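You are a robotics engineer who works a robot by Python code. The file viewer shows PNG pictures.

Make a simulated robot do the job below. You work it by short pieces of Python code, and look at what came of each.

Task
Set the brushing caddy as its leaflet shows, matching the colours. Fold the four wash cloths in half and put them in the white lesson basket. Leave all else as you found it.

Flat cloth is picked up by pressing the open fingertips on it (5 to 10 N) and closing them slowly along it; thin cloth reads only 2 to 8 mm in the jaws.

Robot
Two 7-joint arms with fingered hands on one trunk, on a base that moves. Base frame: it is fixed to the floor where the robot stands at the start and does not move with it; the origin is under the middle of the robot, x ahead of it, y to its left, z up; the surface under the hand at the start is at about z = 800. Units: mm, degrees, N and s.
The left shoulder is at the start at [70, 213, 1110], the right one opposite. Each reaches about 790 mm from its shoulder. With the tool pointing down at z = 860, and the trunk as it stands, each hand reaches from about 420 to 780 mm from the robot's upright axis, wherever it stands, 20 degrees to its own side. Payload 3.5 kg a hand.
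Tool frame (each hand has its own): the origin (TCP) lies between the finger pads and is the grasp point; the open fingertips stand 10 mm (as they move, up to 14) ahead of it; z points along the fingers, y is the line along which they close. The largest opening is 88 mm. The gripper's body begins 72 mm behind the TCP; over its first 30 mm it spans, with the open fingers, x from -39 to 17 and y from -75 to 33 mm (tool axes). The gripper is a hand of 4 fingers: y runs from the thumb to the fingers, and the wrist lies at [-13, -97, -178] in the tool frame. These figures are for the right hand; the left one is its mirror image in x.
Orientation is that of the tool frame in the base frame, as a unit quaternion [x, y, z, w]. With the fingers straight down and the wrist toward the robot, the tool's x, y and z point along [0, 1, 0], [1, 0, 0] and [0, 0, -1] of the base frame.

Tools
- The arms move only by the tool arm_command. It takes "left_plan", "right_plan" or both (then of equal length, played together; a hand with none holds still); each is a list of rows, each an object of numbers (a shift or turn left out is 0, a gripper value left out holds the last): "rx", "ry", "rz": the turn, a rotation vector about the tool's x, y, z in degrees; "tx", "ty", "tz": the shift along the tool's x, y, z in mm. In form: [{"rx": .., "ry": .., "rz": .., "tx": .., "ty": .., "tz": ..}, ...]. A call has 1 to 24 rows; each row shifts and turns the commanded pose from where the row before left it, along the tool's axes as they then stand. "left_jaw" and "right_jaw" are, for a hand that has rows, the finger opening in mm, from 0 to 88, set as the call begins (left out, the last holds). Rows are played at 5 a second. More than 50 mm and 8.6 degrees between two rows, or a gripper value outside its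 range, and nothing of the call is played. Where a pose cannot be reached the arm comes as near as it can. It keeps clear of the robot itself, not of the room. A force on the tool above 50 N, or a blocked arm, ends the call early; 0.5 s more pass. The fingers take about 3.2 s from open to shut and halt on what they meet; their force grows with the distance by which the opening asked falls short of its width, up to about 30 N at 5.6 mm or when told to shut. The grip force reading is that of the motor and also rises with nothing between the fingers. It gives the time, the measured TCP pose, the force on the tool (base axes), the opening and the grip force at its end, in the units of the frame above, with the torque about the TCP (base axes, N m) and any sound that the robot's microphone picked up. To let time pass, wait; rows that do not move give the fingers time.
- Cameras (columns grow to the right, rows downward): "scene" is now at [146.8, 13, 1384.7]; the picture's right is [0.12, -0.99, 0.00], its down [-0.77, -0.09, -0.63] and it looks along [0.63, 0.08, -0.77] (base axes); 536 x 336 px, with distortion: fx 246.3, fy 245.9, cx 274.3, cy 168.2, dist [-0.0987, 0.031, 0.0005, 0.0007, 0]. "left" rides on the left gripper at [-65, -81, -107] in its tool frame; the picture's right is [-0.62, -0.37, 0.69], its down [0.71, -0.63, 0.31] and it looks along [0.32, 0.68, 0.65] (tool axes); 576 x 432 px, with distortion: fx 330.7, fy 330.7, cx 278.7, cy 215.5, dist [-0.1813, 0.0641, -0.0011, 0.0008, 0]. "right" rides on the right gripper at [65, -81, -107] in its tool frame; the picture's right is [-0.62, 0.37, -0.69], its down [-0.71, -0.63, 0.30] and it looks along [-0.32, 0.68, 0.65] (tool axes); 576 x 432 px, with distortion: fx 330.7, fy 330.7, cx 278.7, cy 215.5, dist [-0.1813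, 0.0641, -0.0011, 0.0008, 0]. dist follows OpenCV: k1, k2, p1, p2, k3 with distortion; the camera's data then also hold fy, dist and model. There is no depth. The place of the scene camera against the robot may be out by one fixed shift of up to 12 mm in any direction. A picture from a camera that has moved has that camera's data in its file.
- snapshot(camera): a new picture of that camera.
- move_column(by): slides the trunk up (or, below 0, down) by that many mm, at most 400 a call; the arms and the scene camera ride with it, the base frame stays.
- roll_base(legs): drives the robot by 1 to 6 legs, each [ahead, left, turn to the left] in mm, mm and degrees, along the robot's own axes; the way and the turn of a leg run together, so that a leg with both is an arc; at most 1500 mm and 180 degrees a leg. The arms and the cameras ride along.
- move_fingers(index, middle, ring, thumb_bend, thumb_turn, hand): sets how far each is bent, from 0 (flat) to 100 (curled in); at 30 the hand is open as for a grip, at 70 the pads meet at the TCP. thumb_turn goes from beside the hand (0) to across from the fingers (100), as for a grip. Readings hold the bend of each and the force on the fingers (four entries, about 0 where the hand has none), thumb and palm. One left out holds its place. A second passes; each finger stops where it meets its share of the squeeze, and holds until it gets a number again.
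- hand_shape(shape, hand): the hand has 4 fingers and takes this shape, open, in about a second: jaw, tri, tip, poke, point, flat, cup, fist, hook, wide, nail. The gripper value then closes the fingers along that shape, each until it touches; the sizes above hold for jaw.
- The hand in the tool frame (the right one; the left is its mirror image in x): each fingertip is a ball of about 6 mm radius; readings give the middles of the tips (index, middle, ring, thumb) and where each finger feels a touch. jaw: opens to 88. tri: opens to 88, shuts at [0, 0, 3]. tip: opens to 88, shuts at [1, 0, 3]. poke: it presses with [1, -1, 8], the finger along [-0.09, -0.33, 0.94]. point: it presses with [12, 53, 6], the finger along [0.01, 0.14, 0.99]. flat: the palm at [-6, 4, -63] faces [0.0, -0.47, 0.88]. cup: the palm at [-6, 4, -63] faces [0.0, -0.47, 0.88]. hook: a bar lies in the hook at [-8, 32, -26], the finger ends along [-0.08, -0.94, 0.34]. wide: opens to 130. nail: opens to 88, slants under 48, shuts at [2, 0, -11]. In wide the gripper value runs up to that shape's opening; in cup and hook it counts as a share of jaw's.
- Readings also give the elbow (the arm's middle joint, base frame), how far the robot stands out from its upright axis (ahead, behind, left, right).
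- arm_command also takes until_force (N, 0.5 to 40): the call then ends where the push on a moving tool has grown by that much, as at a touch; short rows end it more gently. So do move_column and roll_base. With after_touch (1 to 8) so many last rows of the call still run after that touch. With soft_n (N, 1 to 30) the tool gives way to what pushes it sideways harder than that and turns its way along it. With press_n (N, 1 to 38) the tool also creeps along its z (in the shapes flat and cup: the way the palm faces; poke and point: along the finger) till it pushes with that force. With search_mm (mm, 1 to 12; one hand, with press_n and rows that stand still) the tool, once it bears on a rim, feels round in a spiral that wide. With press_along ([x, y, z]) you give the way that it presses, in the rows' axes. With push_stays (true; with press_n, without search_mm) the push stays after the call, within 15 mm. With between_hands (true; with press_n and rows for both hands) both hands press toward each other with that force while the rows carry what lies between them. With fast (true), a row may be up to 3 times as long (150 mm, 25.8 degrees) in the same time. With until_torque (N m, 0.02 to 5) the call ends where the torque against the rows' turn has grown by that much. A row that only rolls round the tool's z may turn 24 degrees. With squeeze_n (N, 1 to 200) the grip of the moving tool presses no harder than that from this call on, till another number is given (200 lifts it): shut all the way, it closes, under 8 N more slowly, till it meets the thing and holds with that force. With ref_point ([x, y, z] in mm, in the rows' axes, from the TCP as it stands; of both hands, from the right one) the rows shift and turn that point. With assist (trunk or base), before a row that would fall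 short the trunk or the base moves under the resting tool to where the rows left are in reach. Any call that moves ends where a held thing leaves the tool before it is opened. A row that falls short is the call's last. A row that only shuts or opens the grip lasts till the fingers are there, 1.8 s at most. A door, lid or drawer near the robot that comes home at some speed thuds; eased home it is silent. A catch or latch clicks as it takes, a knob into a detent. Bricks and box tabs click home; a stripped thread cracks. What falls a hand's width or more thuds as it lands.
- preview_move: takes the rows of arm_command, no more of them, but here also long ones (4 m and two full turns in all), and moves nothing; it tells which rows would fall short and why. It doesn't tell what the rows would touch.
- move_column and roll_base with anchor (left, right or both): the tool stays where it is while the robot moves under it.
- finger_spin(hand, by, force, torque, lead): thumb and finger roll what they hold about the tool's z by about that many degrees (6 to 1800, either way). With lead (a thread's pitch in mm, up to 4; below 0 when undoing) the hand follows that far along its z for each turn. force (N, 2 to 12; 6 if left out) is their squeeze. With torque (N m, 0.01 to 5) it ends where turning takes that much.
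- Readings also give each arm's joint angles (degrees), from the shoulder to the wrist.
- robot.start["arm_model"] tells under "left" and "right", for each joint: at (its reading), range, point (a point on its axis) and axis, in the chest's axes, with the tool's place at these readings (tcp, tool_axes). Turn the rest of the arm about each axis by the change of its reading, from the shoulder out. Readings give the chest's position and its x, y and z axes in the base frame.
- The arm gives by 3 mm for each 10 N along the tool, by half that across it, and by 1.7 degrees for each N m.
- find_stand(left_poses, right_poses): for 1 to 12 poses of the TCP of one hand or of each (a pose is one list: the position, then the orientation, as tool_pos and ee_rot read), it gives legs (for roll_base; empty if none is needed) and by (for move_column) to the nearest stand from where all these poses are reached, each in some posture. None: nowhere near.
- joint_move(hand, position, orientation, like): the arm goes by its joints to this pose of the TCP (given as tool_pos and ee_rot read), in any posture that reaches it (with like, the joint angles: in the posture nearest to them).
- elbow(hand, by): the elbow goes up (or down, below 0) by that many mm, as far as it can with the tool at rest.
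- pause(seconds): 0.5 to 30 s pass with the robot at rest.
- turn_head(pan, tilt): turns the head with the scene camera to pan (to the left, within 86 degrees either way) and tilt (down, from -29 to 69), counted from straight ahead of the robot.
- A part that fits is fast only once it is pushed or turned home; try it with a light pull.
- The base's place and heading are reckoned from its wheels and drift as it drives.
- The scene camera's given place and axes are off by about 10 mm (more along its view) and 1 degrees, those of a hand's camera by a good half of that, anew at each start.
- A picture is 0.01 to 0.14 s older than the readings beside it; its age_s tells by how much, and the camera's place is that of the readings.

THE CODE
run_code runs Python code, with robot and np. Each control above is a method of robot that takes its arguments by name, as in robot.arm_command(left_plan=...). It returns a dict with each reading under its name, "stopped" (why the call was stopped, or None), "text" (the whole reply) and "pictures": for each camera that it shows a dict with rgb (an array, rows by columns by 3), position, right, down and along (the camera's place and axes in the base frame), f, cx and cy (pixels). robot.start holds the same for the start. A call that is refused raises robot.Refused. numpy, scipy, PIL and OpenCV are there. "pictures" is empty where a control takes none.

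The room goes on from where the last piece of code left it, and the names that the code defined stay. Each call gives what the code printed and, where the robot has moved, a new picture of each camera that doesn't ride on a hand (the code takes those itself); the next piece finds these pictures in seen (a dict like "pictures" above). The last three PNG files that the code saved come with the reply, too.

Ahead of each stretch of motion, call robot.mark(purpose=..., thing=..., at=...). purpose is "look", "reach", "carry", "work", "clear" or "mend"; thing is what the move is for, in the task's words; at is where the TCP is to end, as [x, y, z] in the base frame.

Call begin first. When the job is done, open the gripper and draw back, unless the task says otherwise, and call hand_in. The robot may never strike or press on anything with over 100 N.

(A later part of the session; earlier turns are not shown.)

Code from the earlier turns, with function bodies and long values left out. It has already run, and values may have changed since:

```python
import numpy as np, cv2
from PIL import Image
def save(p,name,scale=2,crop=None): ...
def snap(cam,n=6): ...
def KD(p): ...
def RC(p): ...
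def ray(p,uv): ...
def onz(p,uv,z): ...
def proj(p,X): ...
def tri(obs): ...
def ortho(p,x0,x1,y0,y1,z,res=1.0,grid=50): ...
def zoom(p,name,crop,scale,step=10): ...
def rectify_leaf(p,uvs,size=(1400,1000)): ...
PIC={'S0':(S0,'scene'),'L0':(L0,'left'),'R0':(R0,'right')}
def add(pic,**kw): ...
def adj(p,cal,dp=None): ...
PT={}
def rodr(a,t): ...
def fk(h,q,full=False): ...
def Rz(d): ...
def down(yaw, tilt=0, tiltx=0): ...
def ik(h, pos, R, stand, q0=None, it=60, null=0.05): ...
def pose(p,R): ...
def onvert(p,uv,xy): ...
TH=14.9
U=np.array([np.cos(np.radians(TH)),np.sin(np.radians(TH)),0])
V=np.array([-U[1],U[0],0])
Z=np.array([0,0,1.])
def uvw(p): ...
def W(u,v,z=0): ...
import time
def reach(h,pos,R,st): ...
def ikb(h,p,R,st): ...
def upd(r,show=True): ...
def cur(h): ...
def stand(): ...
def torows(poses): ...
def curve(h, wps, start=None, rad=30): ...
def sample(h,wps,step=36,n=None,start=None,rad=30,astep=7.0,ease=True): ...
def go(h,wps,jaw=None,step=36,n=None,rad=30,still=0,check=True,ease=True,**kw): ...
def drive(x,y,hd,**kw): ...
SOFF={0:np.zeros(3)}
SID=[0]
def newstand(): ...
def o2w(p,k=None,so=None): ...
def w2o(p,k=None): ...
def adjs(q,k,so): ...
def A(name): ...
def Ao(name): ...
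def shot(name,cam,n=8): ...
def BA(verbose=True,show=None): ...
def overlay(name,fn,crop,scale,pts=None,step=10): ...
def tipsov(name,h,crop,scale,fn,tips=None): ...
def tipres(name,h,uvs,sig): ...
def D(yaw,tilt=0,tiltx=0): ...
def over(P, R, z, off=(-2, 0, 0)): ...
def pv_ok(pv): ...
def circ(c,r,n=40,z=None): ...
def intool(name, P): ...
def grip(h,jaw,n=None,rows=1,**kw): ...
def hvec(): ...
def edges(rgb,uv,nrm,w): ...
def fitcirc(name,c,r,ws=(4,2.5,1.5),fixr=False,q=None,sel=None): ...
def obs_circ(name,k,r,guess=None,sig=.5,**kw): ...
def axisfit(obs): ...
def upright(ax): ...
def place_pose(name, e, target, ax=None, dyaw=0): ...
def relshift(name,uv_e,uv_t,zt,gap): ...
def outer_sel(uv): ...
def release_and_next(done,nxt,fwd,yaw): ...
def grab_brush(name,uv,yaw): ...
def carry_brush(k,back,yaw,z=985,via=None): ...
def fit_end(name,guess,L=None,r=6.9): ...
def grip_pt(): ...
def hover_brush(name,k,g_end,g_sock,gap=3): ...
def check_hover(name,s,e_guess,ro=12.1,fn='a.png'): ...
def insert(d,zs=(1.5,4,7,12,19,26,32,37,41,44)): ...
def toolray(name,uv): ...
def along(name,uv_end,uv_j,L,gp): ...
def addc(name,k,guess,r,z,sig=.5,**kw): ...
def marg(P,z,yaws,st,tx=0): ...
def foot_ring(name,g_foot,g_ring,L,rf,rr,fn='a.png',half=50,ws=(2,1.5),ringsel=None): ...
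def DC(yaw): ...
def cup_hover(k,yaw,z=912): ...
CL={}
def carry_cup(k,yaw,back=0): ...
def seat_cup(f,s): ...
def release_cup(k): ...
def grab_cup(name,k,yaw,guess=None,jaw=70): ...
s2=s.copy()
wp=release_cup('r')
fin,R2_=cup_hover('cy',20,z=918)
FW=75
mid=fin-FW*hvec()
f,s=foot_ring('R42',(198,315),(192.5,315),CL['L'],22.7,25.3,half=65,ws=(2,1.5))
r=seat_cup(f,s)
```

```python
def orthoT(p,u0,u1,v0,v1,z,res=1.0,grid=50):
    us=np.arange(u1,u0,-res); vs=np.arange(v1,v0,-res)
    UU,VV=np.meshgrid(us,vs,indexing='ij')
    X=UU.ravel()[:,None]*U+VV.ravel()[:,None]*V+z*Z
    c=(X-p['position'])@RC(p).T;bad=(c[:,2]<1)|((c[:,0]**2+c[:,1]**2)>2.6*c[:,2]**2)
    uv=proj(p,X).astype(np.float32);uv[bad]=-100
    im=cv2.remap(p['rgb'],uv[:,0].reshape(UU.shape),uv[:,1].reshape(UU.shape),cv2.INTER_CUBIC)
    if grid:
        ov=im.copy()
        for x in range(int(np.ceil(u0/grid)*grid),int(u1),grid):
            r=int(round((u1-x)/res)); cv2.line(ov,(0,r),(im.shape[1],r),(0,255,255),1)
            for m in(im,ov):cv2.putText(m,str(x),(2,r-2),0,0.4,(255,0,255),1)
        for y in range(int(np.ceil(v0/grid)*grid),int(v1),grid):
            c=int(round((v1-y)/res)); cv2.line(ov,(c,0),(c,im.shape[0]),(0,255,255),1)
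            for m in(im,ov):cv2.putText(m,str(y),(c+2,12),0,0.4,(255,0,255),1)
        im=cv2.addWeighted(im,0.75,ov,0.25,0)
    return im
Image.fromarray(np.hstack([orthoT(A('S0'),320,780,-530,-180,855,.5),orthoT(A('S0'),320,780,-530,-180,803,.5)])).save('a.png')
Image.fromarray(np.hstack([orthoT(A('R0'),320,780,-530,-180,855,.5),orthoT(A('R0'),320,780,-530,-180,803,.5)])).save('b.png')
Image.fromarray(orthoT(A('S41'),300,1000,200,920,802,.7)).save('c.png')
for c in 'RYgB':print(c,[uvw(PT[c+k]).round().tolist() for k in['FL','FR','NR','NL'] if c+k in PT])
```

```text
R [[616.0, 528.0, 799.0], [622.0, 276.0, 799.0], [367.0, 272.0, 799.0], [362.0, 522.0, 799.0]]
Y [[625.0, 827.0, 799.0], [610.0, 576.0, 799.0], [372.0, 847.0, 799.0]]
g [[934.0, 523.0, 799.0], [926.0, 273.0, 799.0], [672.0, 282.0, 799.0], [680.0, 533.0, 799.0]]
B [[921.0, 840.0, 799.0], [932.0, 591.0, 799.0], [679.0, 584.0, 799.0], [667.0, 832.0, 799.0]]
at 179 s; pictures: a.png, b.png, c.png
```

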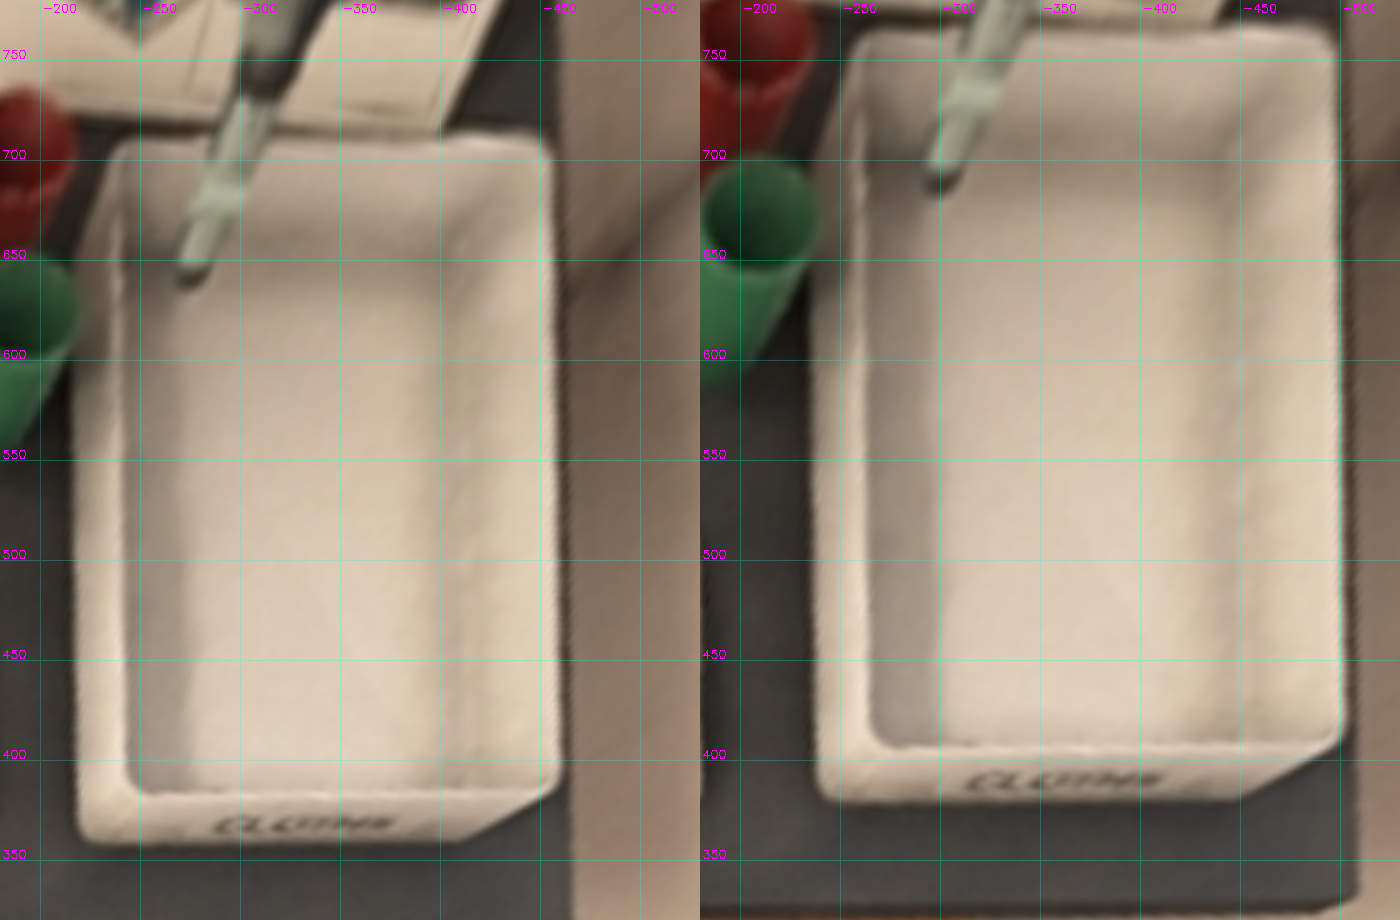

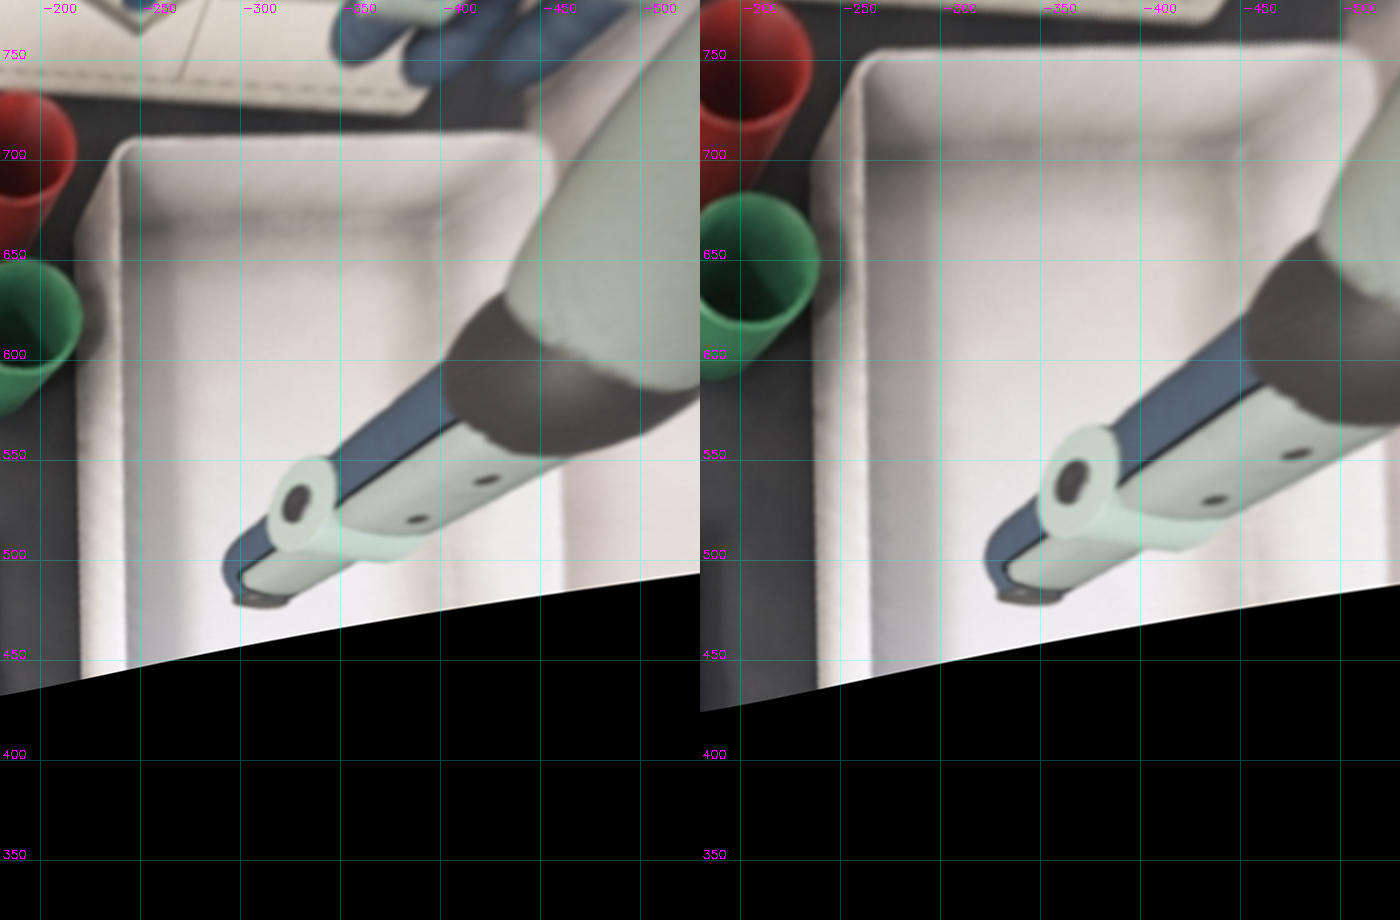

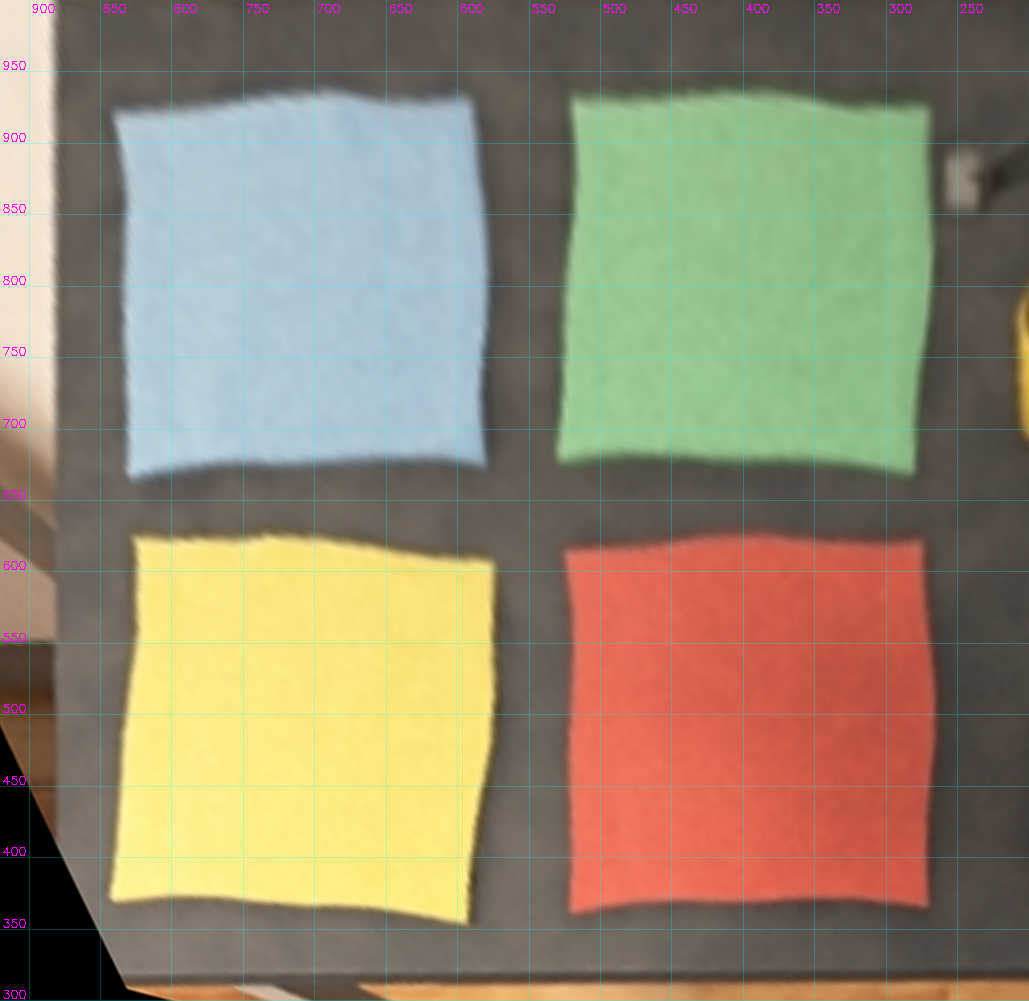

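```python
SP=190
def two(c,yaw,tx=0,sp=None):
    R=down(yaw,0,tx);x=Rz(yaw+90)[:,0]*(sp or SP)/2;c=np.array(c,float)
    return {'left':(c+x,R),'right':(c-x,R)}
print(down(0,0,20)[:,2])
def evalst(poses,st):
    out=[]
    for T in poses:
        for h in T:
            o=ikb(h,*T[h],st);out.append((h[0],round(reach(h,*T[h],st)),round(o[2]) if o[1]<1 else -1))
    return out
for cz in [1110,1170]:
    print('cz',cz)
    for u in [-60,-20]:print(' near',u,evalst([two(W(494,400,812),TH),two(W(494,400,1080),TH)],(*W(u,400)[:2],TH,cz)))
    for u,v in [(120,400),(150,400)]:print(' far',u,evalst([two(W(804,400,812),TH),two(W(804,400,1000),TH)],(*W(u,v)[:2],TH,cz)))
    for u,v in [(120,600),(150,560)]:print(' blue',u,v,evalst([two(W(804,712,812),TH),two(W(804,712,1000),TH)],(*W(u,v)[:2],TH+10,cz)))
    for u,v,hd in [(130,-50,-45),(150,-20,-55),(150,-80,-45),(170,-30,-60)]:
        print(' basket',u,v,hd,evalst([two(W(546,-260,1080),TH-90),two(W(546,-280,930),TH-90),two(W(546,-400,820),TH-90,20)],(*W(u,v)[:2],TH+hd,cz)))
```

```text
[-0.34202014  0.         -0.93969262]
cz 1110
 near -60 [('l', 421, 39), ('r', 421, 38), ('l', 430, 25), ('r', 430, 25)]
 near -20 [('l', 385, 36), ('r', 385, 36), ('l', 394, 22), ('r', 394, 22)]
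 far 120 [('l', 544, 28), ('r', 544, 27), ('l', 535, 26), ('r', 535, 25)]
 far 150 [('l', 515, 32), ('r', 515, 32), ('l', 506, 31), ('r', 506, 31)]
 blue 120 600 [('l', 571, 22), ('r', 538, 25), ('l', 562, 21), ('r', 529, 23)]
 blue 150 560 [('l', 543, 35), ('r', 528, 22), ('l', 534, 34), ('r', 519, 19)]
 basket 130 -50 -45 [('l', 418, 29), ('r', 445, -1), ('l', 403, 40), ('r', 416, -1), ('l', 541, 30), ('r', 438, 17)]
 basket 150 -20 -55 [('l', 388, 19), ('r', 450, -1), ('l', 371, 33), ('r', 424, -1), ('l', 516, 42), ('r', 467, 11)]
 basket 150 -80 -45 [('l', 388, 23), ('r', 434, -1), ('l', 369, 32), ('r', 403, -1), ('l', 506, 37), ('r', 412, 17)]
 basket 170 -30 -60 [('l', 354, 10), ('r', 445, -1), ('l', 334, 24), ('r', 419, -1), ('l', 479, 48), ('r', 463, 9)]
cz 1170
 near -60 [('l', 442, 39), ('r', 442, 38), ('l', 413, 29), ('r', 413, 29)]
 near -20 [('l', 407, 40), ('r', 407, 39), ('l', 376, 26), ('r', 376, 26)]
 far 120 [('l', 560, 25), ('r', 560, 24), ('l', 531, 28), ('r', 531, 27)]
 far 150 [('l', 532, 31), ('r', 532, 30), ('l', 501, 33), ('r', 501, 32)]
 blue 120 600 [('l', 586, 16), ('r', 555, 23), ('l', 558, 24), ('r', 525, 25)]
 blue 150 560 [('l', 559, 32), ('r', 545, 20), ('l', 529, 36), ('r', 515, 21)]
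 basket 130 -50 -45 [('l', 401, 35), ('r', 429, -1), ('l', 407, 41), ('r', 421, -1), ('l', 555, 28), ('r', 454, 17)]
 basket 150 -20 -55 [('l', 370, 25), ('r', 434, -1), ('l', 376, 33), ('r', 429, -1), ('l', 530, 40), ('r', 482, 11)]
 basket 150 -80 -45 [('l', 369, 30), ('r', 417, -1), ('l', 374, 32), ('r', 407, -1), ('l', 520, 35), ('r', 429, 16)]
 basket 170 -30 -60 [('l', 334, 14), ('r', 429, -1), ('l', 339, 24), ('r', 424, -1), ('l', 494, 50), ('r', 478, 8)]
at 179 s; pictures: none, as the robot has not moved
```

```python
t0=time.time();res=[]
for cz in [1110,1170]:
  for u in [100,140,180]:
    for v in [-160,-100,-40,20,80]:
      for hd in [-45,-55,-65,-75]:
        st=(*W(u,v)[:2],TH+hd,cz)
        P=[two(W(546,-410,820),TH-90,25),two(W(546,-280,930),TH-90,15),two(W(546,-260,1080),TH-90,15)]
        rc=max(reach(h,*T[h],st) for T in P for h in T)
        if rc>562:continue
        m=99
        for T in P[::-1]:
            for h in ['right','left']:
                o=ikb(h,*T[h],st);m=min(m,o[2] if o[1]<1 else -1)
                if m<5:break
            if m<5:break
        if m>=5:res.append((round(m),cz,u,v,hd,round(rc)))
print(sorted(res)[::-1][:25],time.time()-t0)
```

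```text
[(12, 1110, 180, -40, -45, 544), (9, 1170, 180, -40, -45, 557), (9, 1110, 180, 20, -55, 557), (5, 1110, 180, -100, -45, 494)] 2.7799882888793945
at 179 s; pictures: none, as the robot has not moved
```

```python
def emu(T,st):
    s=stand();M=Rz(s[2]-st[2])
    return {h:(M@(p-np.array([st[0],st[1],st[3]]))+np.array([s[0],s[1],s[3]]),M@R) for h,(p,R) in T.items()}
def pv2(Ts):
    plans={}
    for h in ['left','right']:
        ps=[cur(h)]+[T[h] for T in Ts];plans[h+'_plan']=torows(ps)
    return robot.preview_move(**plans)['text']
def rel(ahead,z,left=0,yaw=0,tx=0):
    s=stand();return two(np.array([s[0],s[1],0])+Rz(s[2])@np.array([ahead,left,z]),s[2]+yaw,tx)
p,R=cur('right');T0={'left':cur('left'),'right':(p+[0,0,120],R)}
for cz in [1170,1110]:
 for u,v,hd in [(130,-50,-45),(170,-50,-45),(170,-10,-55),(150,-60,-55),(150,-60,-65),(170,-30,-70)]:
    st=(*W(u,v)[:2],TH+hd,cz)
    P=[two(W(546,-275,980),TH-90,0),two(W(546,-285,920),TH-90,5),two(W(546,-350,870),TH-90,15),two(W(546,-400,820),TH-90,25)]
    t=pv2([T0,rel(520,1000),rel(500,1080+1170-cz)]+[emu(T,st) for T in P])
    print(cz,u,v,hd,[l for l in t.split('\n') if 'fingertips' not in l],[x[2] for x in evalst(P,st)])
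```

```text
1170 130 -50 -45 ["right hand would fall short: row 4, 5 (row 4: the arm would meet the robot's body; short by 49.0 mm and 10.0 degrees; another posture of the arm reaches the last pose; with assist the robot looks for a place from which the rows are in reach)"] [40, -1, 45, -1, 45, 10, 21, 19]
1170 170 -50 -45 ["right hand would fall short: row 4, 5 (row 4: the arm would meet the robot's body; short by 56.0 mm and 12.0 degrees; another posture of the arm reaches the last pose; with assist the robot looks for a place from which the rows are in reach)"] [31, -1, 37, 1, 45, 13, 24, 24]
1170 170 -10 -55 ["right hand would fall short: row 4, 5 (row 4: the arm would meet the robot's body; short by 45.0 mm and 7.0 degrees; another posture of the arm reaches the last pose; with assist the robot looks for a place from which the rows are in reach)"] [29, -1, 35, -1, 50, 9, 33, 16]
1170 150 -60 -55 ["right hand would fall short: row 4, 5, 6 (row 4: the arm would meet the robot's body; short by 106.0 mm and 13.0 degrees; another posture of the arm reaches the last pose; with assist the robot looks for a place from which the rows are in reach)"] [26, -1, 31, -1, 49, 3, 43, 11]
1170 150 -60 -65 ["right hand would fall short: row 4, 5, 6, 7 (row 4: the arm would meet the robot's body; short by 147.0 mm and 11.0 degrees; another posture of the arm reaches the last pose; with assist the robot looks for a place from which the rows are in reach)"] [19, -1, 25, -1, 42, -1, 56, -1]
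1170 170 -30 -70 ["right hand would fall short: row 4, 5, 6, 7 (row 4: the arm would meet the robot's body; short by 122.0 mm and 7.0 degrees; another posture of the arm reaches the last pose; with assist the robot looks for a place from which the rows are in reach)"] [17, -1, 22, -1, 40, -1, 55, -1]
1110 130 -50 -45 ["right hand would fall short: row 4, 5, 6 (row 4: the arm would meet the robot's body; short by 57.0 mm and 12.0 degrees; another posture of the arm reaches the last pose; with assist the robot looks for a place from which the rows are in reach)"] [38, -1, 44, -1, 46, 10, 23, 20]
1110 170 -50 -45 ["right hand would fall short: row 4, 5, 6 (row 4: the arm would meet the robot's body; short by 37.0 mm and 7.0 degrees; another posture of the arm reaches the last pose; with assist the robot looks for a place from which the rows are in reach)"] [33, -1, 36, 3, 45, 15, 25, 25]
1110 170 -10 -55 ["right hand would fall short: row 4, 5, 6 (row 4: the arm would meet the robot's body; short by 51.0 mm and 8.0 degrees; another posture of the arm reaches the last pose; with assist the robot looks for a place from which the rows are in reach)"] [31, -1, 34, -1, 49, 10, 34, 17]
1110 150 -60 -55 ["right hand would fall short: row 4, 5, 6, 7 (row 4: the arm would meet the robot's body; short by 90.0 mm and 11.0 degrees; another posture of the arm reaches the last pose; with assist the robot looks for a place from which the rows are in reach)"] [25, -1, 30, -1, 45, 4, 43, 11]
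1110 150 -60 -65 ["right hand would fall short: row 4, 5, 6, 7 (row 4: the arm would meet the robot's body; short by 131.0 mm and 9.0 degrees; another posture of the arm reaches the last pose; with assist the robot looks for a place from which the rows are in reach)"] [9, -1, 17, -1, 38, -1, 50, -1]
1110 170 -30 -70 ["right hand would fall short: row 4, 5, 6, 7 (row 4: the arm would meet the robot's body; short by 120.0 mm and 7.0 degrees; another posture of the arm reaches the last pose; with assist the robot looks for a place from which the rows are in reach)"] [6, -1, 14, -1, 36, -1, 49, -1]
at 179 s; pictures: scene
```

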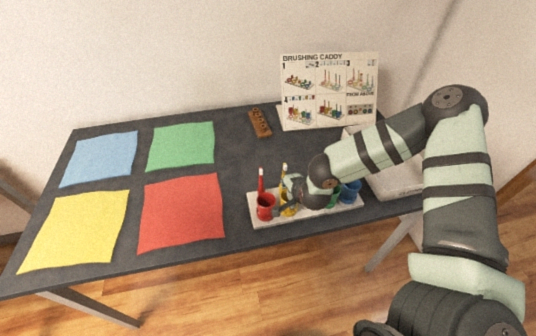

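```python
def basket_path(dy=0):
    y=TH-90+dy
    return [two(W(546,-300,985),y,15),two(W(546,-300,910),y,15),two(W(546,-360,865),y,20),two(W(546,-405,818),y,22)]
t0=time.time();res=[]
for cz in [1110,1170]:
  for u in [130,170,200]:
    for v in [-200,-140,-80,-20,40]:
      for hd in [-15,-25,-35,-45]:
        st=(*W(u,v)[:2],TH+hd,cz);P=basket_path()
        rc=max(reach(h,*T[h],st) for T in P for h in T)
        if rc>572:continue
        m=min(x[2] for x in evalst([P[0],P[1],P[3]],st))
        if m>=3:res.append((m,cz,u,v,hd,round(rc)))
res=sorted(res)[::-1];print(len(res),time.time()-t0)
for m,cz,u,v,hd,rc in res[:16]:
    st=(*W(u,v)[:2],TH+hd,cz)
    t=pv2([T0,rel(520,1000),rel(500,1080+1170-cz)]+[emu(T,st) for T in basket_path()])
    print(m,cz,u,v,hd,rc,[l[:130] for l in t.split('\n') if 'fingertips' not in l])
print(time.time()-t0)
```

```text
39 12.009711265563965
18 1110 200 -80 -35 526 ['every row is in reach']
17 1110 200 -20 -45 538 ['every row is in reach']
16 1110 170 -80 -35 542 ['every row is in reach']
15 1170 200 -20 -45 552 ['every row is in reach']
14 1170 200 -80 -35 539 ['every row is in reach']
14 1110 170 -20 -45 553 ['every row is in reach']
14 1110 170 -140 -25 533 ['every row is in reach']
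13 1170 200 -140 -25 529 ['every row is in reach']
13 1170 170 -80 -35 555 ['every row is in reach']
12 1170 170 -20 -45 566 ['every row is in reach']
12 1170 170 -140 -25 547 ['every row is in reach']
12 1110 130 -80 -35 566 ['every row is in reach']
11 1110 200 -80 -45 488 ['every row is in reach']
11 1110 200 -140 -25 515 ['every row is in reach']
10 1170 200 -200 -15 521 ['every row is in reach']
10 1110 200 -140 -35 477 ['every row is in reach']
18.011281728744507
at 179 s; pictures: scene
```

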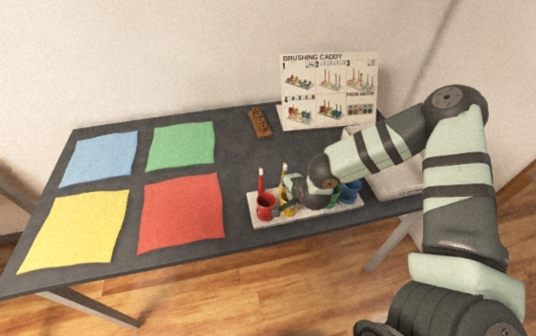

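```python
s=stand();Mb=Rz(s[2]);ob=np.array([s[0],s[1],0])
def side(zdir,ydir):
    z=np.array(zdir,float);z/=np.linalg.norm(z);y=np.array(ydir,float);y-=z*(y@z);y/=np.linalg.norm(y);return np.stack([np.cross(y,z),y,z],1)
for zz in [800,880,960,1100]:
  for b in [0,-40]:
    d=Rz(b)[:,0];Rr=side(-d*1+Rz(b)[:,1]*.3+[0,0,-.35],Rz(b)[:,1]+d*.3+[0,0,-.5])
    ps=[cur('right'),(cur('right')[0]+[0,0,120],cur('right')[1])]+[(ob+Mb@(d*r_+[0,0,zz]),Mb@Rr) for r_ in [300,220,180,160,140,120,100,80,60,40]]
    t=robot.preview_move(right_plan=torows(ps))['text'];print(zz,b,t.split('\n')[0][:170])
```

```text
800 0 every row is in reach
800 -40 every row is in reach
880 0 right hand would fall short: row 10, 11 (row 10: the arm would meet the robot's body; short by 20.0 mm and 0.0 degrees; the last pose is in reach with the trunk moved by 
880 -40 right hand would fall short: row 5, 6, 7, 8, 9, 10, 11 (row 5: joint 4 at its end (1 is at the shoulder); short by 19.0 mm and 0.0 degrees; the last pose is in reach with
960 0 right hand would fall short: row 7, 8, 9, 10, 11 (row 7: joint 4 at its end (1 is at the shoulder); short by 11.0 mm and 0.0 degrees; the last pose is in reach with the t
960 -40 right hand would fall short: row 3, 4, 5, 6, 7, 8, 9, 10, 11 (row 3: joint 4 at its end (1 is at the shoulder); short by 47.0 mm and 0.0 degrees; no clear posture reaches
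1100 0 right hand would fall short: row 5, 6, 7, 8, 9, 10, 11 (row 5: joint 4 at its end (1 is at the shoulder); short by 11.0 mm and 0.0 degrees; the last pose is in reach with
1100 -40 right hand would fall short: row 2, 3, 4, 5, 6, 7, 8, 9, 10, 11 (row 2: joint 4 at its end (1 is at the shoulder); short by 10.0 mm and 3.0 degrees; the last pose is in r
at 179 s; pictures: scene
```

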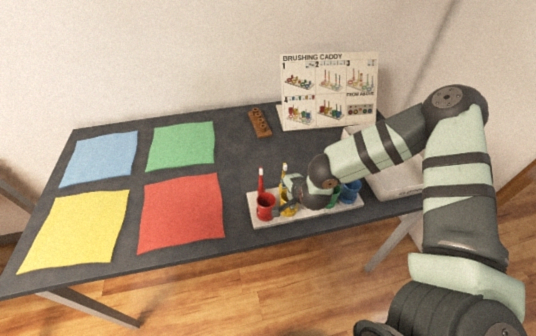

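```python
def run2(PL,PR,jaw=None,check=True,still=0,**kw):
    a={'left_plan':torows(PL)+[{'tz':0}]*still,'right_plan':torows(PR)+[{'tz':0}]*still}
    assert len(a['left_plan'])<=24,len(a['left_plan'])
    if check:
        pv=robot.preview_move(**a)
        if check=='only':print(len(a['left_plan']),pv['text']);return
        if not pv_ok(pv): print('PREVIEW',pv['text']);raise RuntimeError('preview')
    if jaw is not None:a['left_jaw']=jaw;a['right_jaw']=jaw
    r=upd(robot.arm_command(**a,**kw))
    print('  rows',len(a['left_plan']),'miss',(cur('left')[0]-PL[-1][0]).round(1),(cur('right')[0]-PR[-1][0]).round(1),'elbows',r['left_elbow'],r['right_elbow'])
    return r
def go2(wl,wr,step=34,radl=30,radr=30,**kw):
    n=max(len(sample('left',wl,step,rad=radl)),len(sample('right',wr,step,rad=radr)))-1
    return run2(sample('left',wl,step,n,rad=radl),sample('right',wr,step,n,rad=radr),**kw)
def wdrive(u,v,hd):
    p=w2o(W(u,v));r=drive(p[0],p[1],TH+hd-SOFF[SID[0]][2]);newstand();return r
wp=release_cup('y')
T=rel(530,995)
robot.mark(purpose='reach',thing='red wash cloth',at=list(w2o(W(494,305,812))))
go2([T['left']],wp+[T['right']],radr=[6,10,22],jaw=60)
wdrive(-36,400,0)
upd(robot.turn_head(pan=0,tilt=55),False)
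shot('S44','scene');shot('R44','right');shot('L44','left')
Image.fromarray(np.hstack([orthoT(A(n),320,680,220,580,802,.8) for n in ['L44','S44','R44']])).save('a.png')
zoom(PIC['S44'][0],'b.png',(330,100,536,300),6,20)
```

```text
t 180.1 stopped None base [-169.9, 175.9, 30.2] chest z 1170.0
  right [382.9, 179.1, 876.6] F [0.3, -0.3, -0.3] open 62.3 grip 0.0 ff [0.0, 0.1, 0.0, 0.1, 0.0, 0.0] q [121.1, 45.8, 31.0, 124.8, 41.5, 43.2, -11.7]
  >> right joints allow a turn about the tool's z of: [220.0, -220.0]
  tips [[5.4, 36.3, 3.4], [-8.7, 36.8, 4.0], [-23.4, 36.3, 0.8], [-0.3, -38.8, 2.9]]
t 183.4 stopped None base [-169.9, 175.9, 30.2] chest z 1170.3
  right [336.2, 359.5, 995.5] F [0.2, -0.1, 0.0] open 60.2 grip 0.1 ff [0.0, 0.0, 0.0, 0.0, 0.0, 0.1] q [130.5, 18.1, 50.1, 110.6, 52.1, 9.9, -1.5]
  left [239.2, 523.7, 995.6] F [0.0, -0.2, -0.2] open 60.9 grip 0.1 ff [0.0, 0.0, 0.1, 0.0, 0.0, 0.0] q [126.3, 20.8, 56.5, 109.6, 58.0, 11.4, -4.4]
  >> left joints allow a turn about the tool's z of: [230.0, -70.0] | right joints allow a turn about the tool's z of: [70.0, -240.0]
  rows 11 miss [-1.2 -0.9  0.6] [ 0.2 -0.9  0.5] elbows [-51.1, 585.0, 1326.2] [235.1, 81.9, 1343.0]
t 185.6 stopped None base [-138.9, 380.0, 15.8] chest z 1170.4
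  right [396.3, 429.2, 995.4] F [0.3, -0.3, 0.0] open 60.2 grip 0.0 ff [0.1, 0.1, 0.0, 0.0, 0.1, 0.0] q [130.5, 18.0, 50.1, 110.6, 52.1, 9.9, -1.4]
  left [344.5, 612.1, 995.3] F [0.3, -0.2, -0.1] open 60.9 grip 0.0 ff [0.0, 0.0, 0.1, 0.1, 0.0, 0.0] q [126.3, 20.8, 56.5, 109.7, 58.0, 11.5, -4.3]
at 187 s; pictures: scene, a.png, b.png
```

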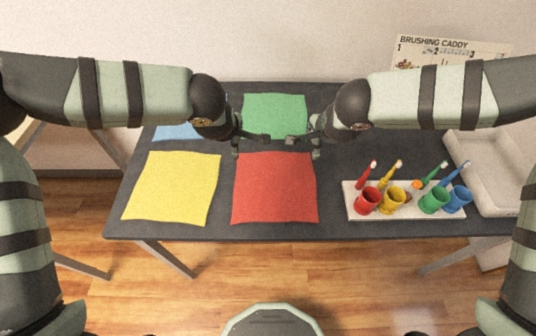

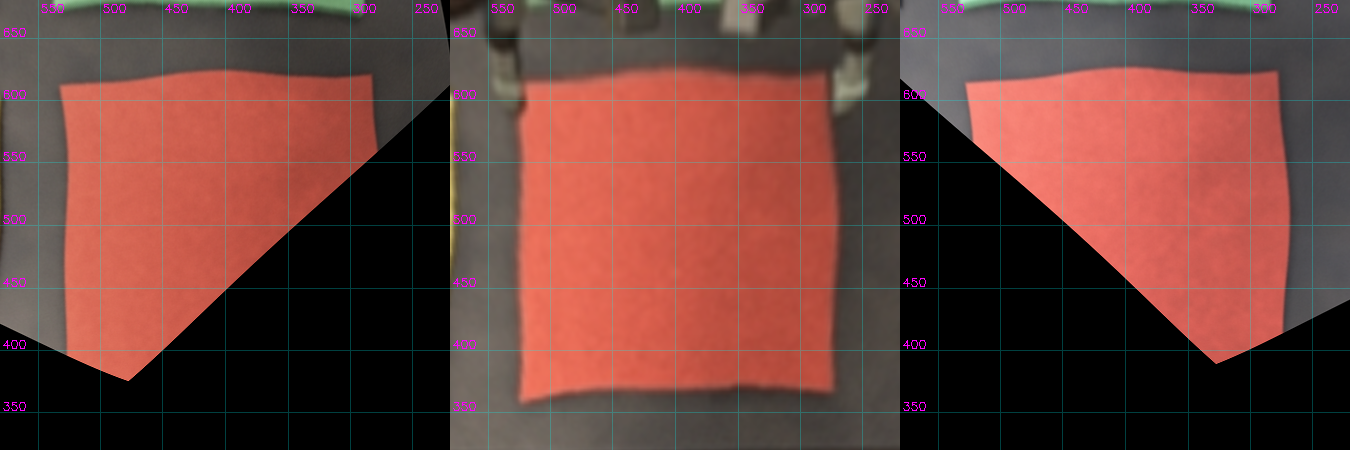

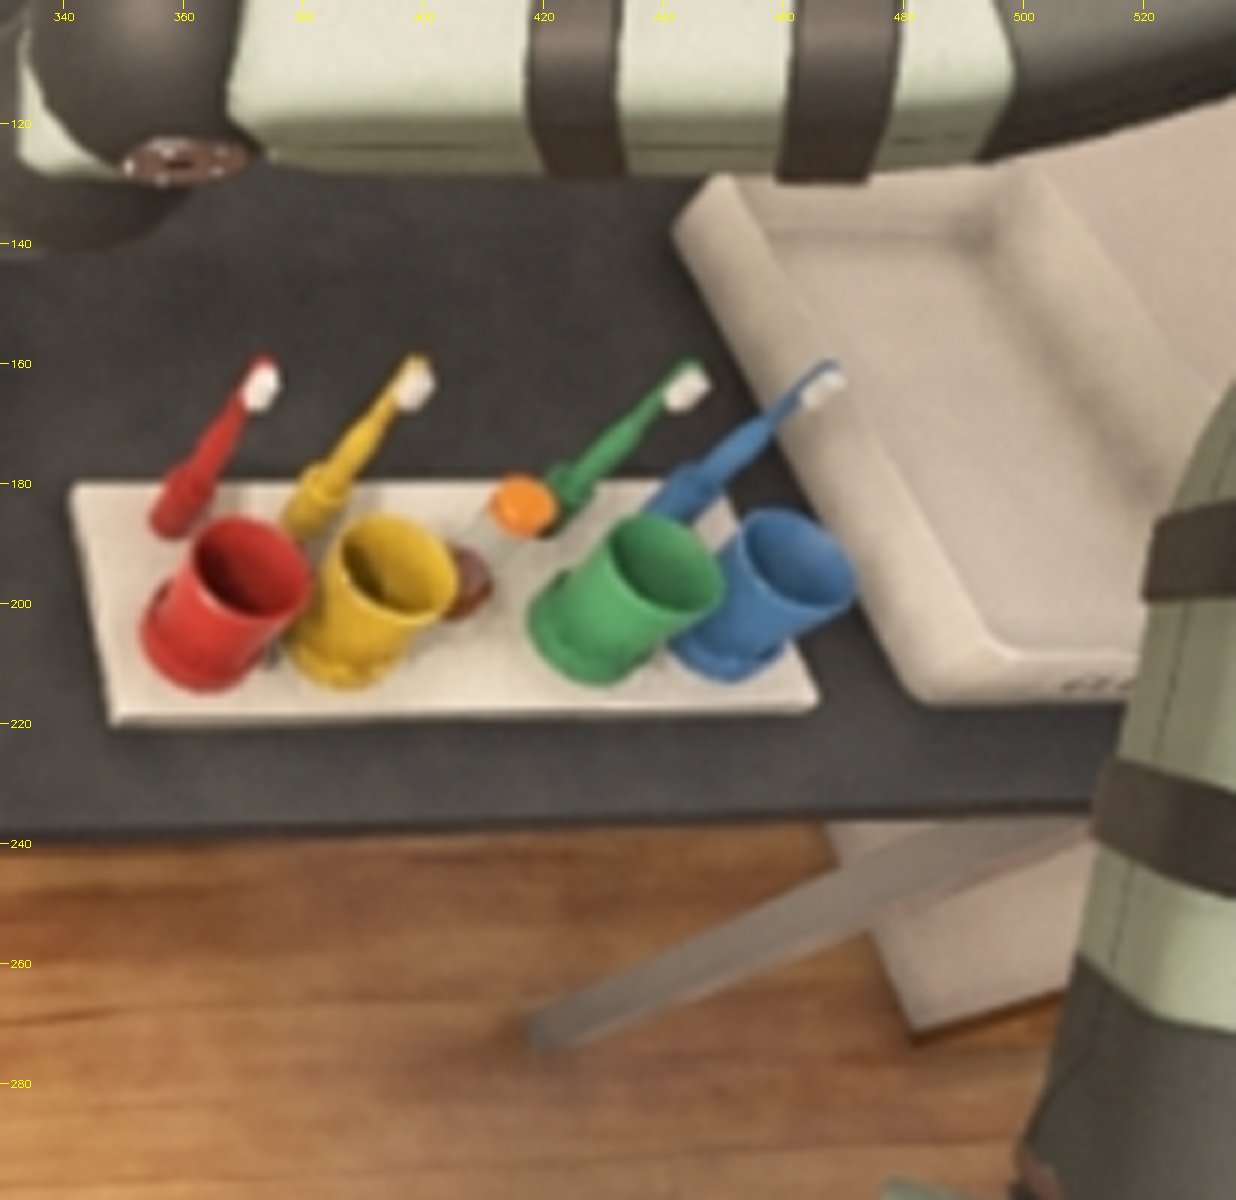

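```python
def C2(u,v,z,dyaw=0,tx=0,sp=None):
    return two(w2o(W(u,v,z)),TH+dyaw-SOFF[SID[0]][2],tx,sp)
CU=(491.5,399,1.7)
T=C2(CU[0],CU[1],817,CU[2]);T1=C2(CU[0],CU[1],900,CU[2])
go2([T1['left'],T['left']],[T1['right'],T['right']],step=36)
robot.mark(purpose='work',thing='red wash cloth',at=list(T['right'][0]-[0,0,6]))
still=lambda n:[{'tz':0}]*n
r=upd(robot.arm_command(left_plan=still(5),right_plan=still(5),press_n=7))
print(r['left_fingertips'],r['right_fingertips'],r.get('left_touch'),r.get('right_touch'))
shot('R45','right');shot('L45','left')
Image.fromarray(np.hstack([zoom(PIC['L45'][0],None,(100,100,500,432),2,0),zoom(PIC['R45'][0],None,(60,100,460,432),2,0)])).save('a.png')
```

```text
t 189.4 stopped None base [-138.9, 380.0, 15.8] chest z 1170.2
  right [398.1, 423.3, 816.7] F [0.0, -0.2, 0.1] open 60.2 grip 0.0 ff [0.0, 0.0, 0.0, 0.0, 0.0, 0.0] q [105.8, 13.6, 39.8, 101.6, 36.9, 29.9, -8.5]
  left [344.1, 604.8, 816.8] F [0.1, -0.1, 0.0] open 60.9 grip 0.1 ff [0.1, 0.0, 0.0, 0.1, 0.1, 0.1] q [102.7, 13.3, 45.8, 100.6, 44.3, 31.9, -5.6]
  >> left joints allow a turn about the tool's z of: [170.0, -70.0] | right joints allow a turn about the tool's z of: [70.0, -160.0]
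  rows 7 miss [ 0.5  0.2 -0.2] [-0.6  0.5 -0.3] elbows [137.1, 726.0, 1214.9] [276.0, 219.8, 1228.2]
t 190.9 stopped None base [-138.9, 380.0, 15.8] chest z 1170.3
  right [398.8, 424.1, 810.7] F [-0.4, -1.2, 6.6] open 59.8 grip 0.1 ff [0.1, 0.0, 0.0, 0.0, 0.0, 0.0] q [104.6, 13.1, 39.4, 100.3, 36.0, 30.4, -8.9]
  left [343.9, 604.8, 808.7] F [0.0, 0.9, 8.5] open 60.6 grip 0.0 ff [0.1, 0.0, 0.0, 0.0, 0.0, 0.0] q [101.4, 12.8, 45.1, 99.2, 43.1, 32.4, -6.2]
  >> left joints allow a turn about the tool's z of: [160.0, -70.0] | right joints allow a turn about the tool's z of: [70.0, -160.0]
[[-5.9, 36.0, 3.6], [8.7, 36.5, 2.4], [22.6, 35.9, 0.2], [0.4, -36.6, 3.2]] [[5.1, 36.1, 2.7], [-9.0, 36.1, 2.8], [-23.4, 36.0, 0.7], [0.2, -36.6, 2.9]] None None
at 191 s; pictures: scene, a.png
```

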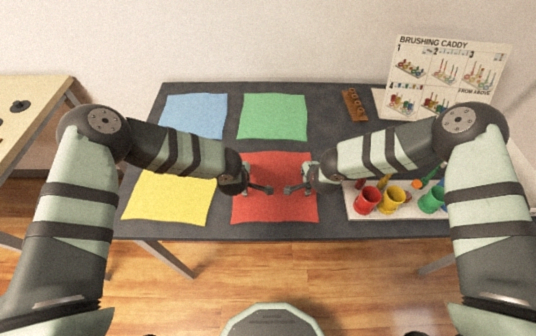

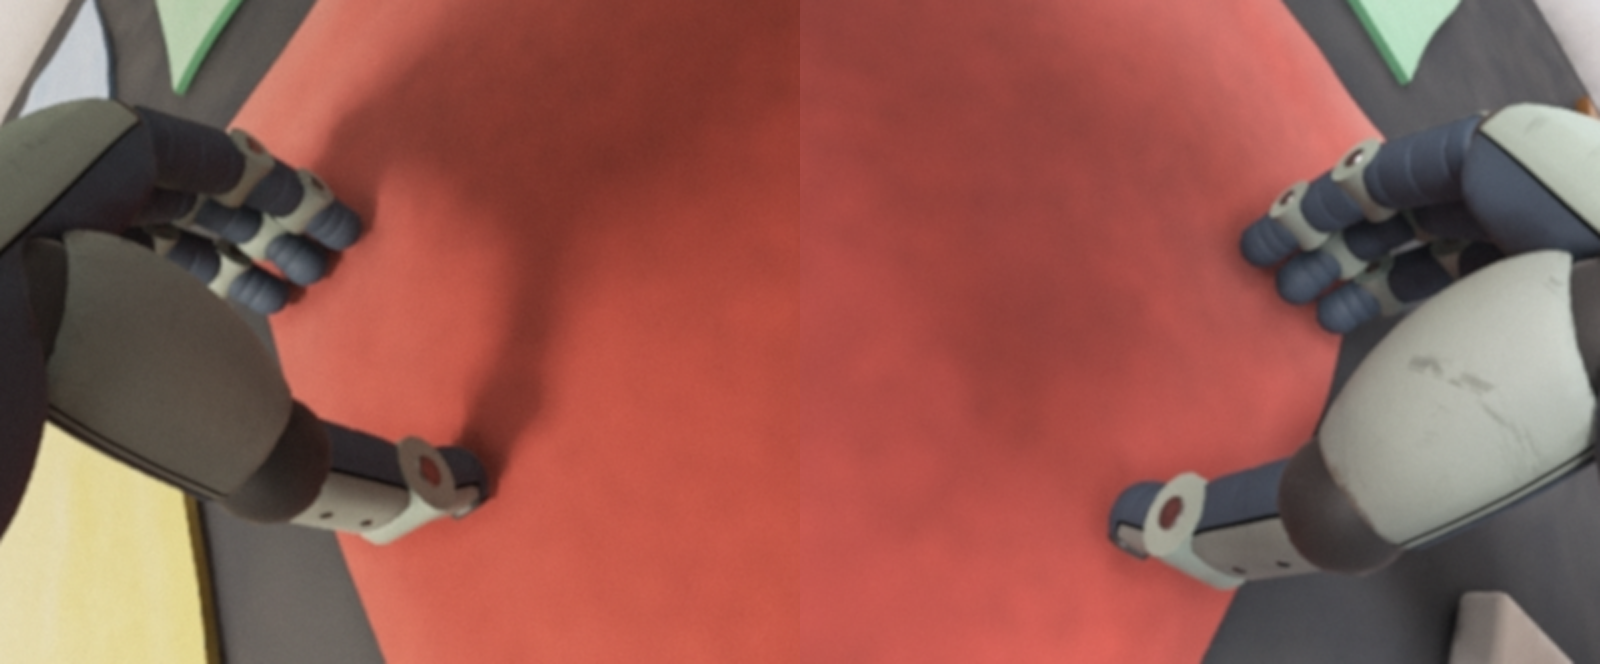

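```python
r=upd(robot.arm_command(left_plan=still(12),right_plan=still(12),press_n=7,left_jaw=0,right_jaw=0,squeeze_n=20))
print(r['left_fingertips'],r['right_fingertips'],r.get('left_touch'),r.get('right_touch'))
def hands(tag,fn='a.png'):
    shot('R'+tag,'right',4);shot('L'+tag,'left',4);shot('S'+tag,'scene',6)
    Image.fromarray(np.hstack([zoom(PIC['L'+tag][0],None,(0,0,576,432),1.5,0),zoom(PIC['R'+tag][0],None,(0,0,576,432),1.5,0)])).save(fn)
hands('46')
Image.fromarray(orthoT(A('S46'),320,680,220,580,802,.5)).save('b.png')
```

```text
t 196.5 stopped None base [-138.9, 380.0, 15.8] chest z 1170.1
  right [398.5, 424.7, 812.1] F [-0.5, -0.5, 6.8] open 0.4 grip 20.1 ff [0.1, 0.0, 0.0, 0.1, 0.0, 0.1] q [105.0, 13.2, 39.4, 100.7, 36.1, 30.2, -8.8]
  left [346.2, 605.3, 811.4] F [4.4, 1.5, 6.1] open 0.0 grip 19.7 ff [0.0, 0.0, 0.0, 0.0, 0.0, 0.1] q [101.8, 13.0, 45.1, 99.5, 43.0, 32.5, -6.0]
  >> left joints allow a turn about the tool's z of: [160.0, -70.0] | right joints allow a turn about the tool's z of: [70.0, -160.0]
[[-5.1, 0.8, 2.8], [7.9, 3.0, 2.7], [23.6, 0.0, 0.0], [-1.2, -12.7, 2.1]] [[5.9, 5.1, 3.9], [-9.2, 4.9, 2.2], [-24.2, 0.4, 1.1], [1.0, -7.4, 1.3]] None None
at 197 s; pictures: scene, a.png, b.png
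```

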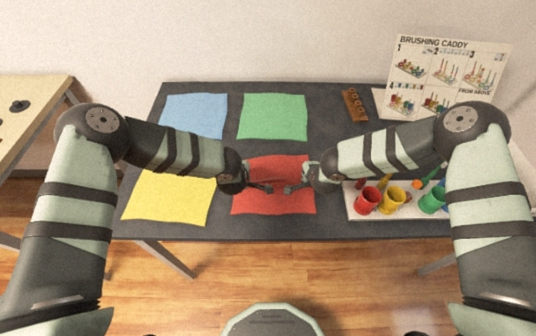

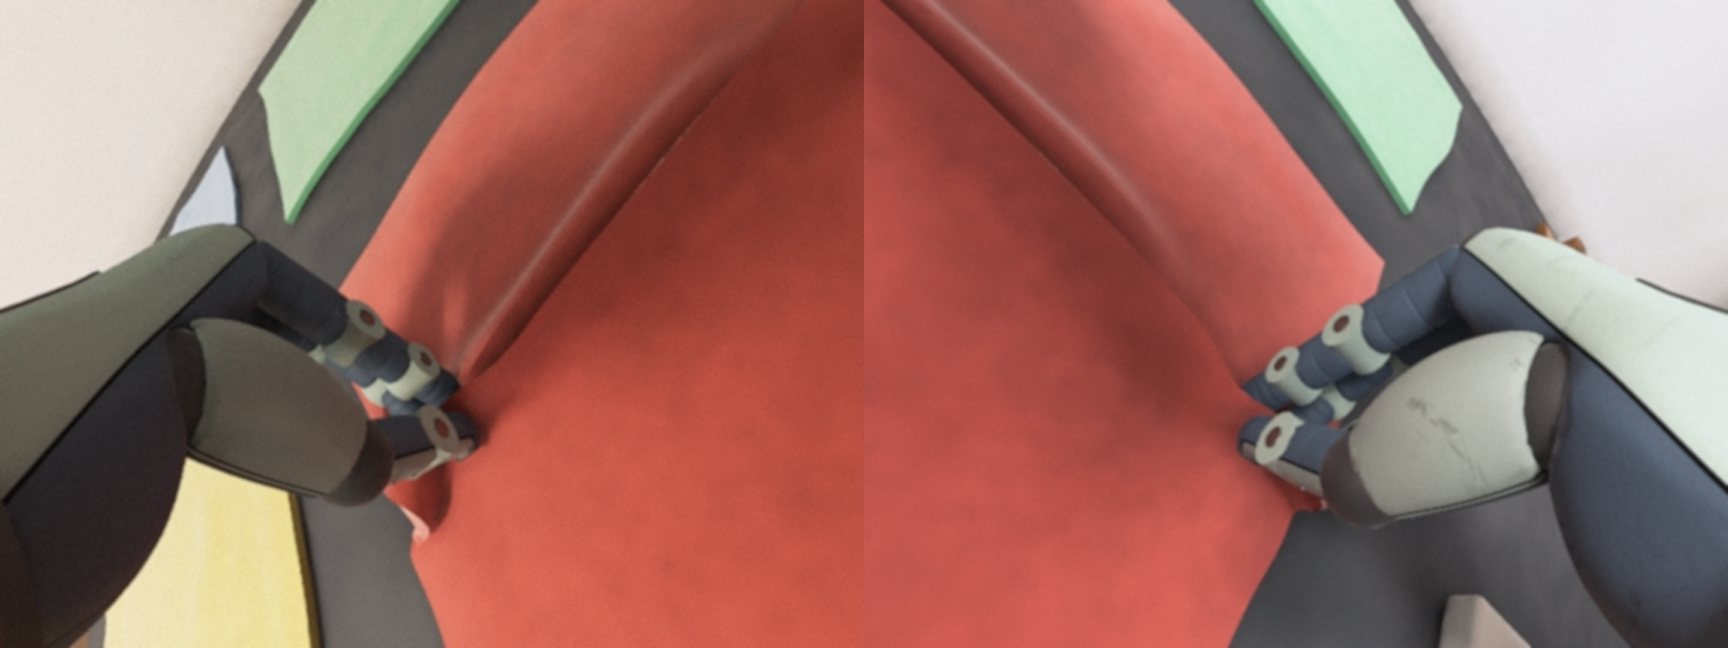

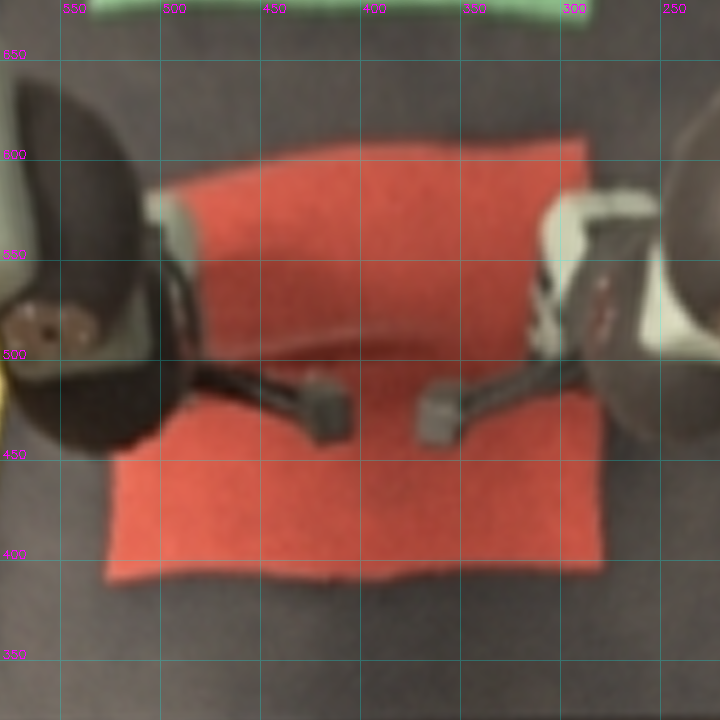

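```python
pl,Rl=cur('left');pr,Rr=cur('right')
robot.mark(purpose='work',thing='red wash cloth',at=list(pr+[0,0,150]))
zs=[0,6,16,32,55,80,105,128,145,150]
r=run2([(pl+[0,0,z],Rl) for z in zs],[(pr+[0,0,z],Rr) for z in zs])
hands('47')
zoom(PIC['S47'][0],'b.png',(200,110,350,240),8)
```

```text
t 199.1 stopped None base [-138.9, 380.0, 15.8] chest z 1169.8
  right [398.2, 423.8, 957.9] F [0.0, 0.0, 0.1] open 0.3 grip 19.7 ff [0.0, 0.0, 0.0, 0.0, 0.0, 0.0] q [126.2, 18.2, 47.1, 110.7, 48.1, 14.7, -3.8]
  left [344.8, 604.8, 957.2] F [0.3, -0.4, -0.3] open 0.0 grip 20.6 ff [0.0, 0.0, 0.0, 0.1, 0.1, 0.0] q [122.0, 17.9, 53.9, 109.6, 56.0, 16.7, -1.0]
  >> left joints allow a turn about the tool's z of: [220.0, -70.0] | right joints allow a turn about the tool's z of: [70.0, -230.0]
  rows 9 miss [-1.4 -0.5 -4.2] [-0.3 -0.9 -4.2] elbows [97.1, 736.1, 1308.0] [239.9, 189.1, 1323.9]
at 199 s; pictures: scene, a.png, b.png
```

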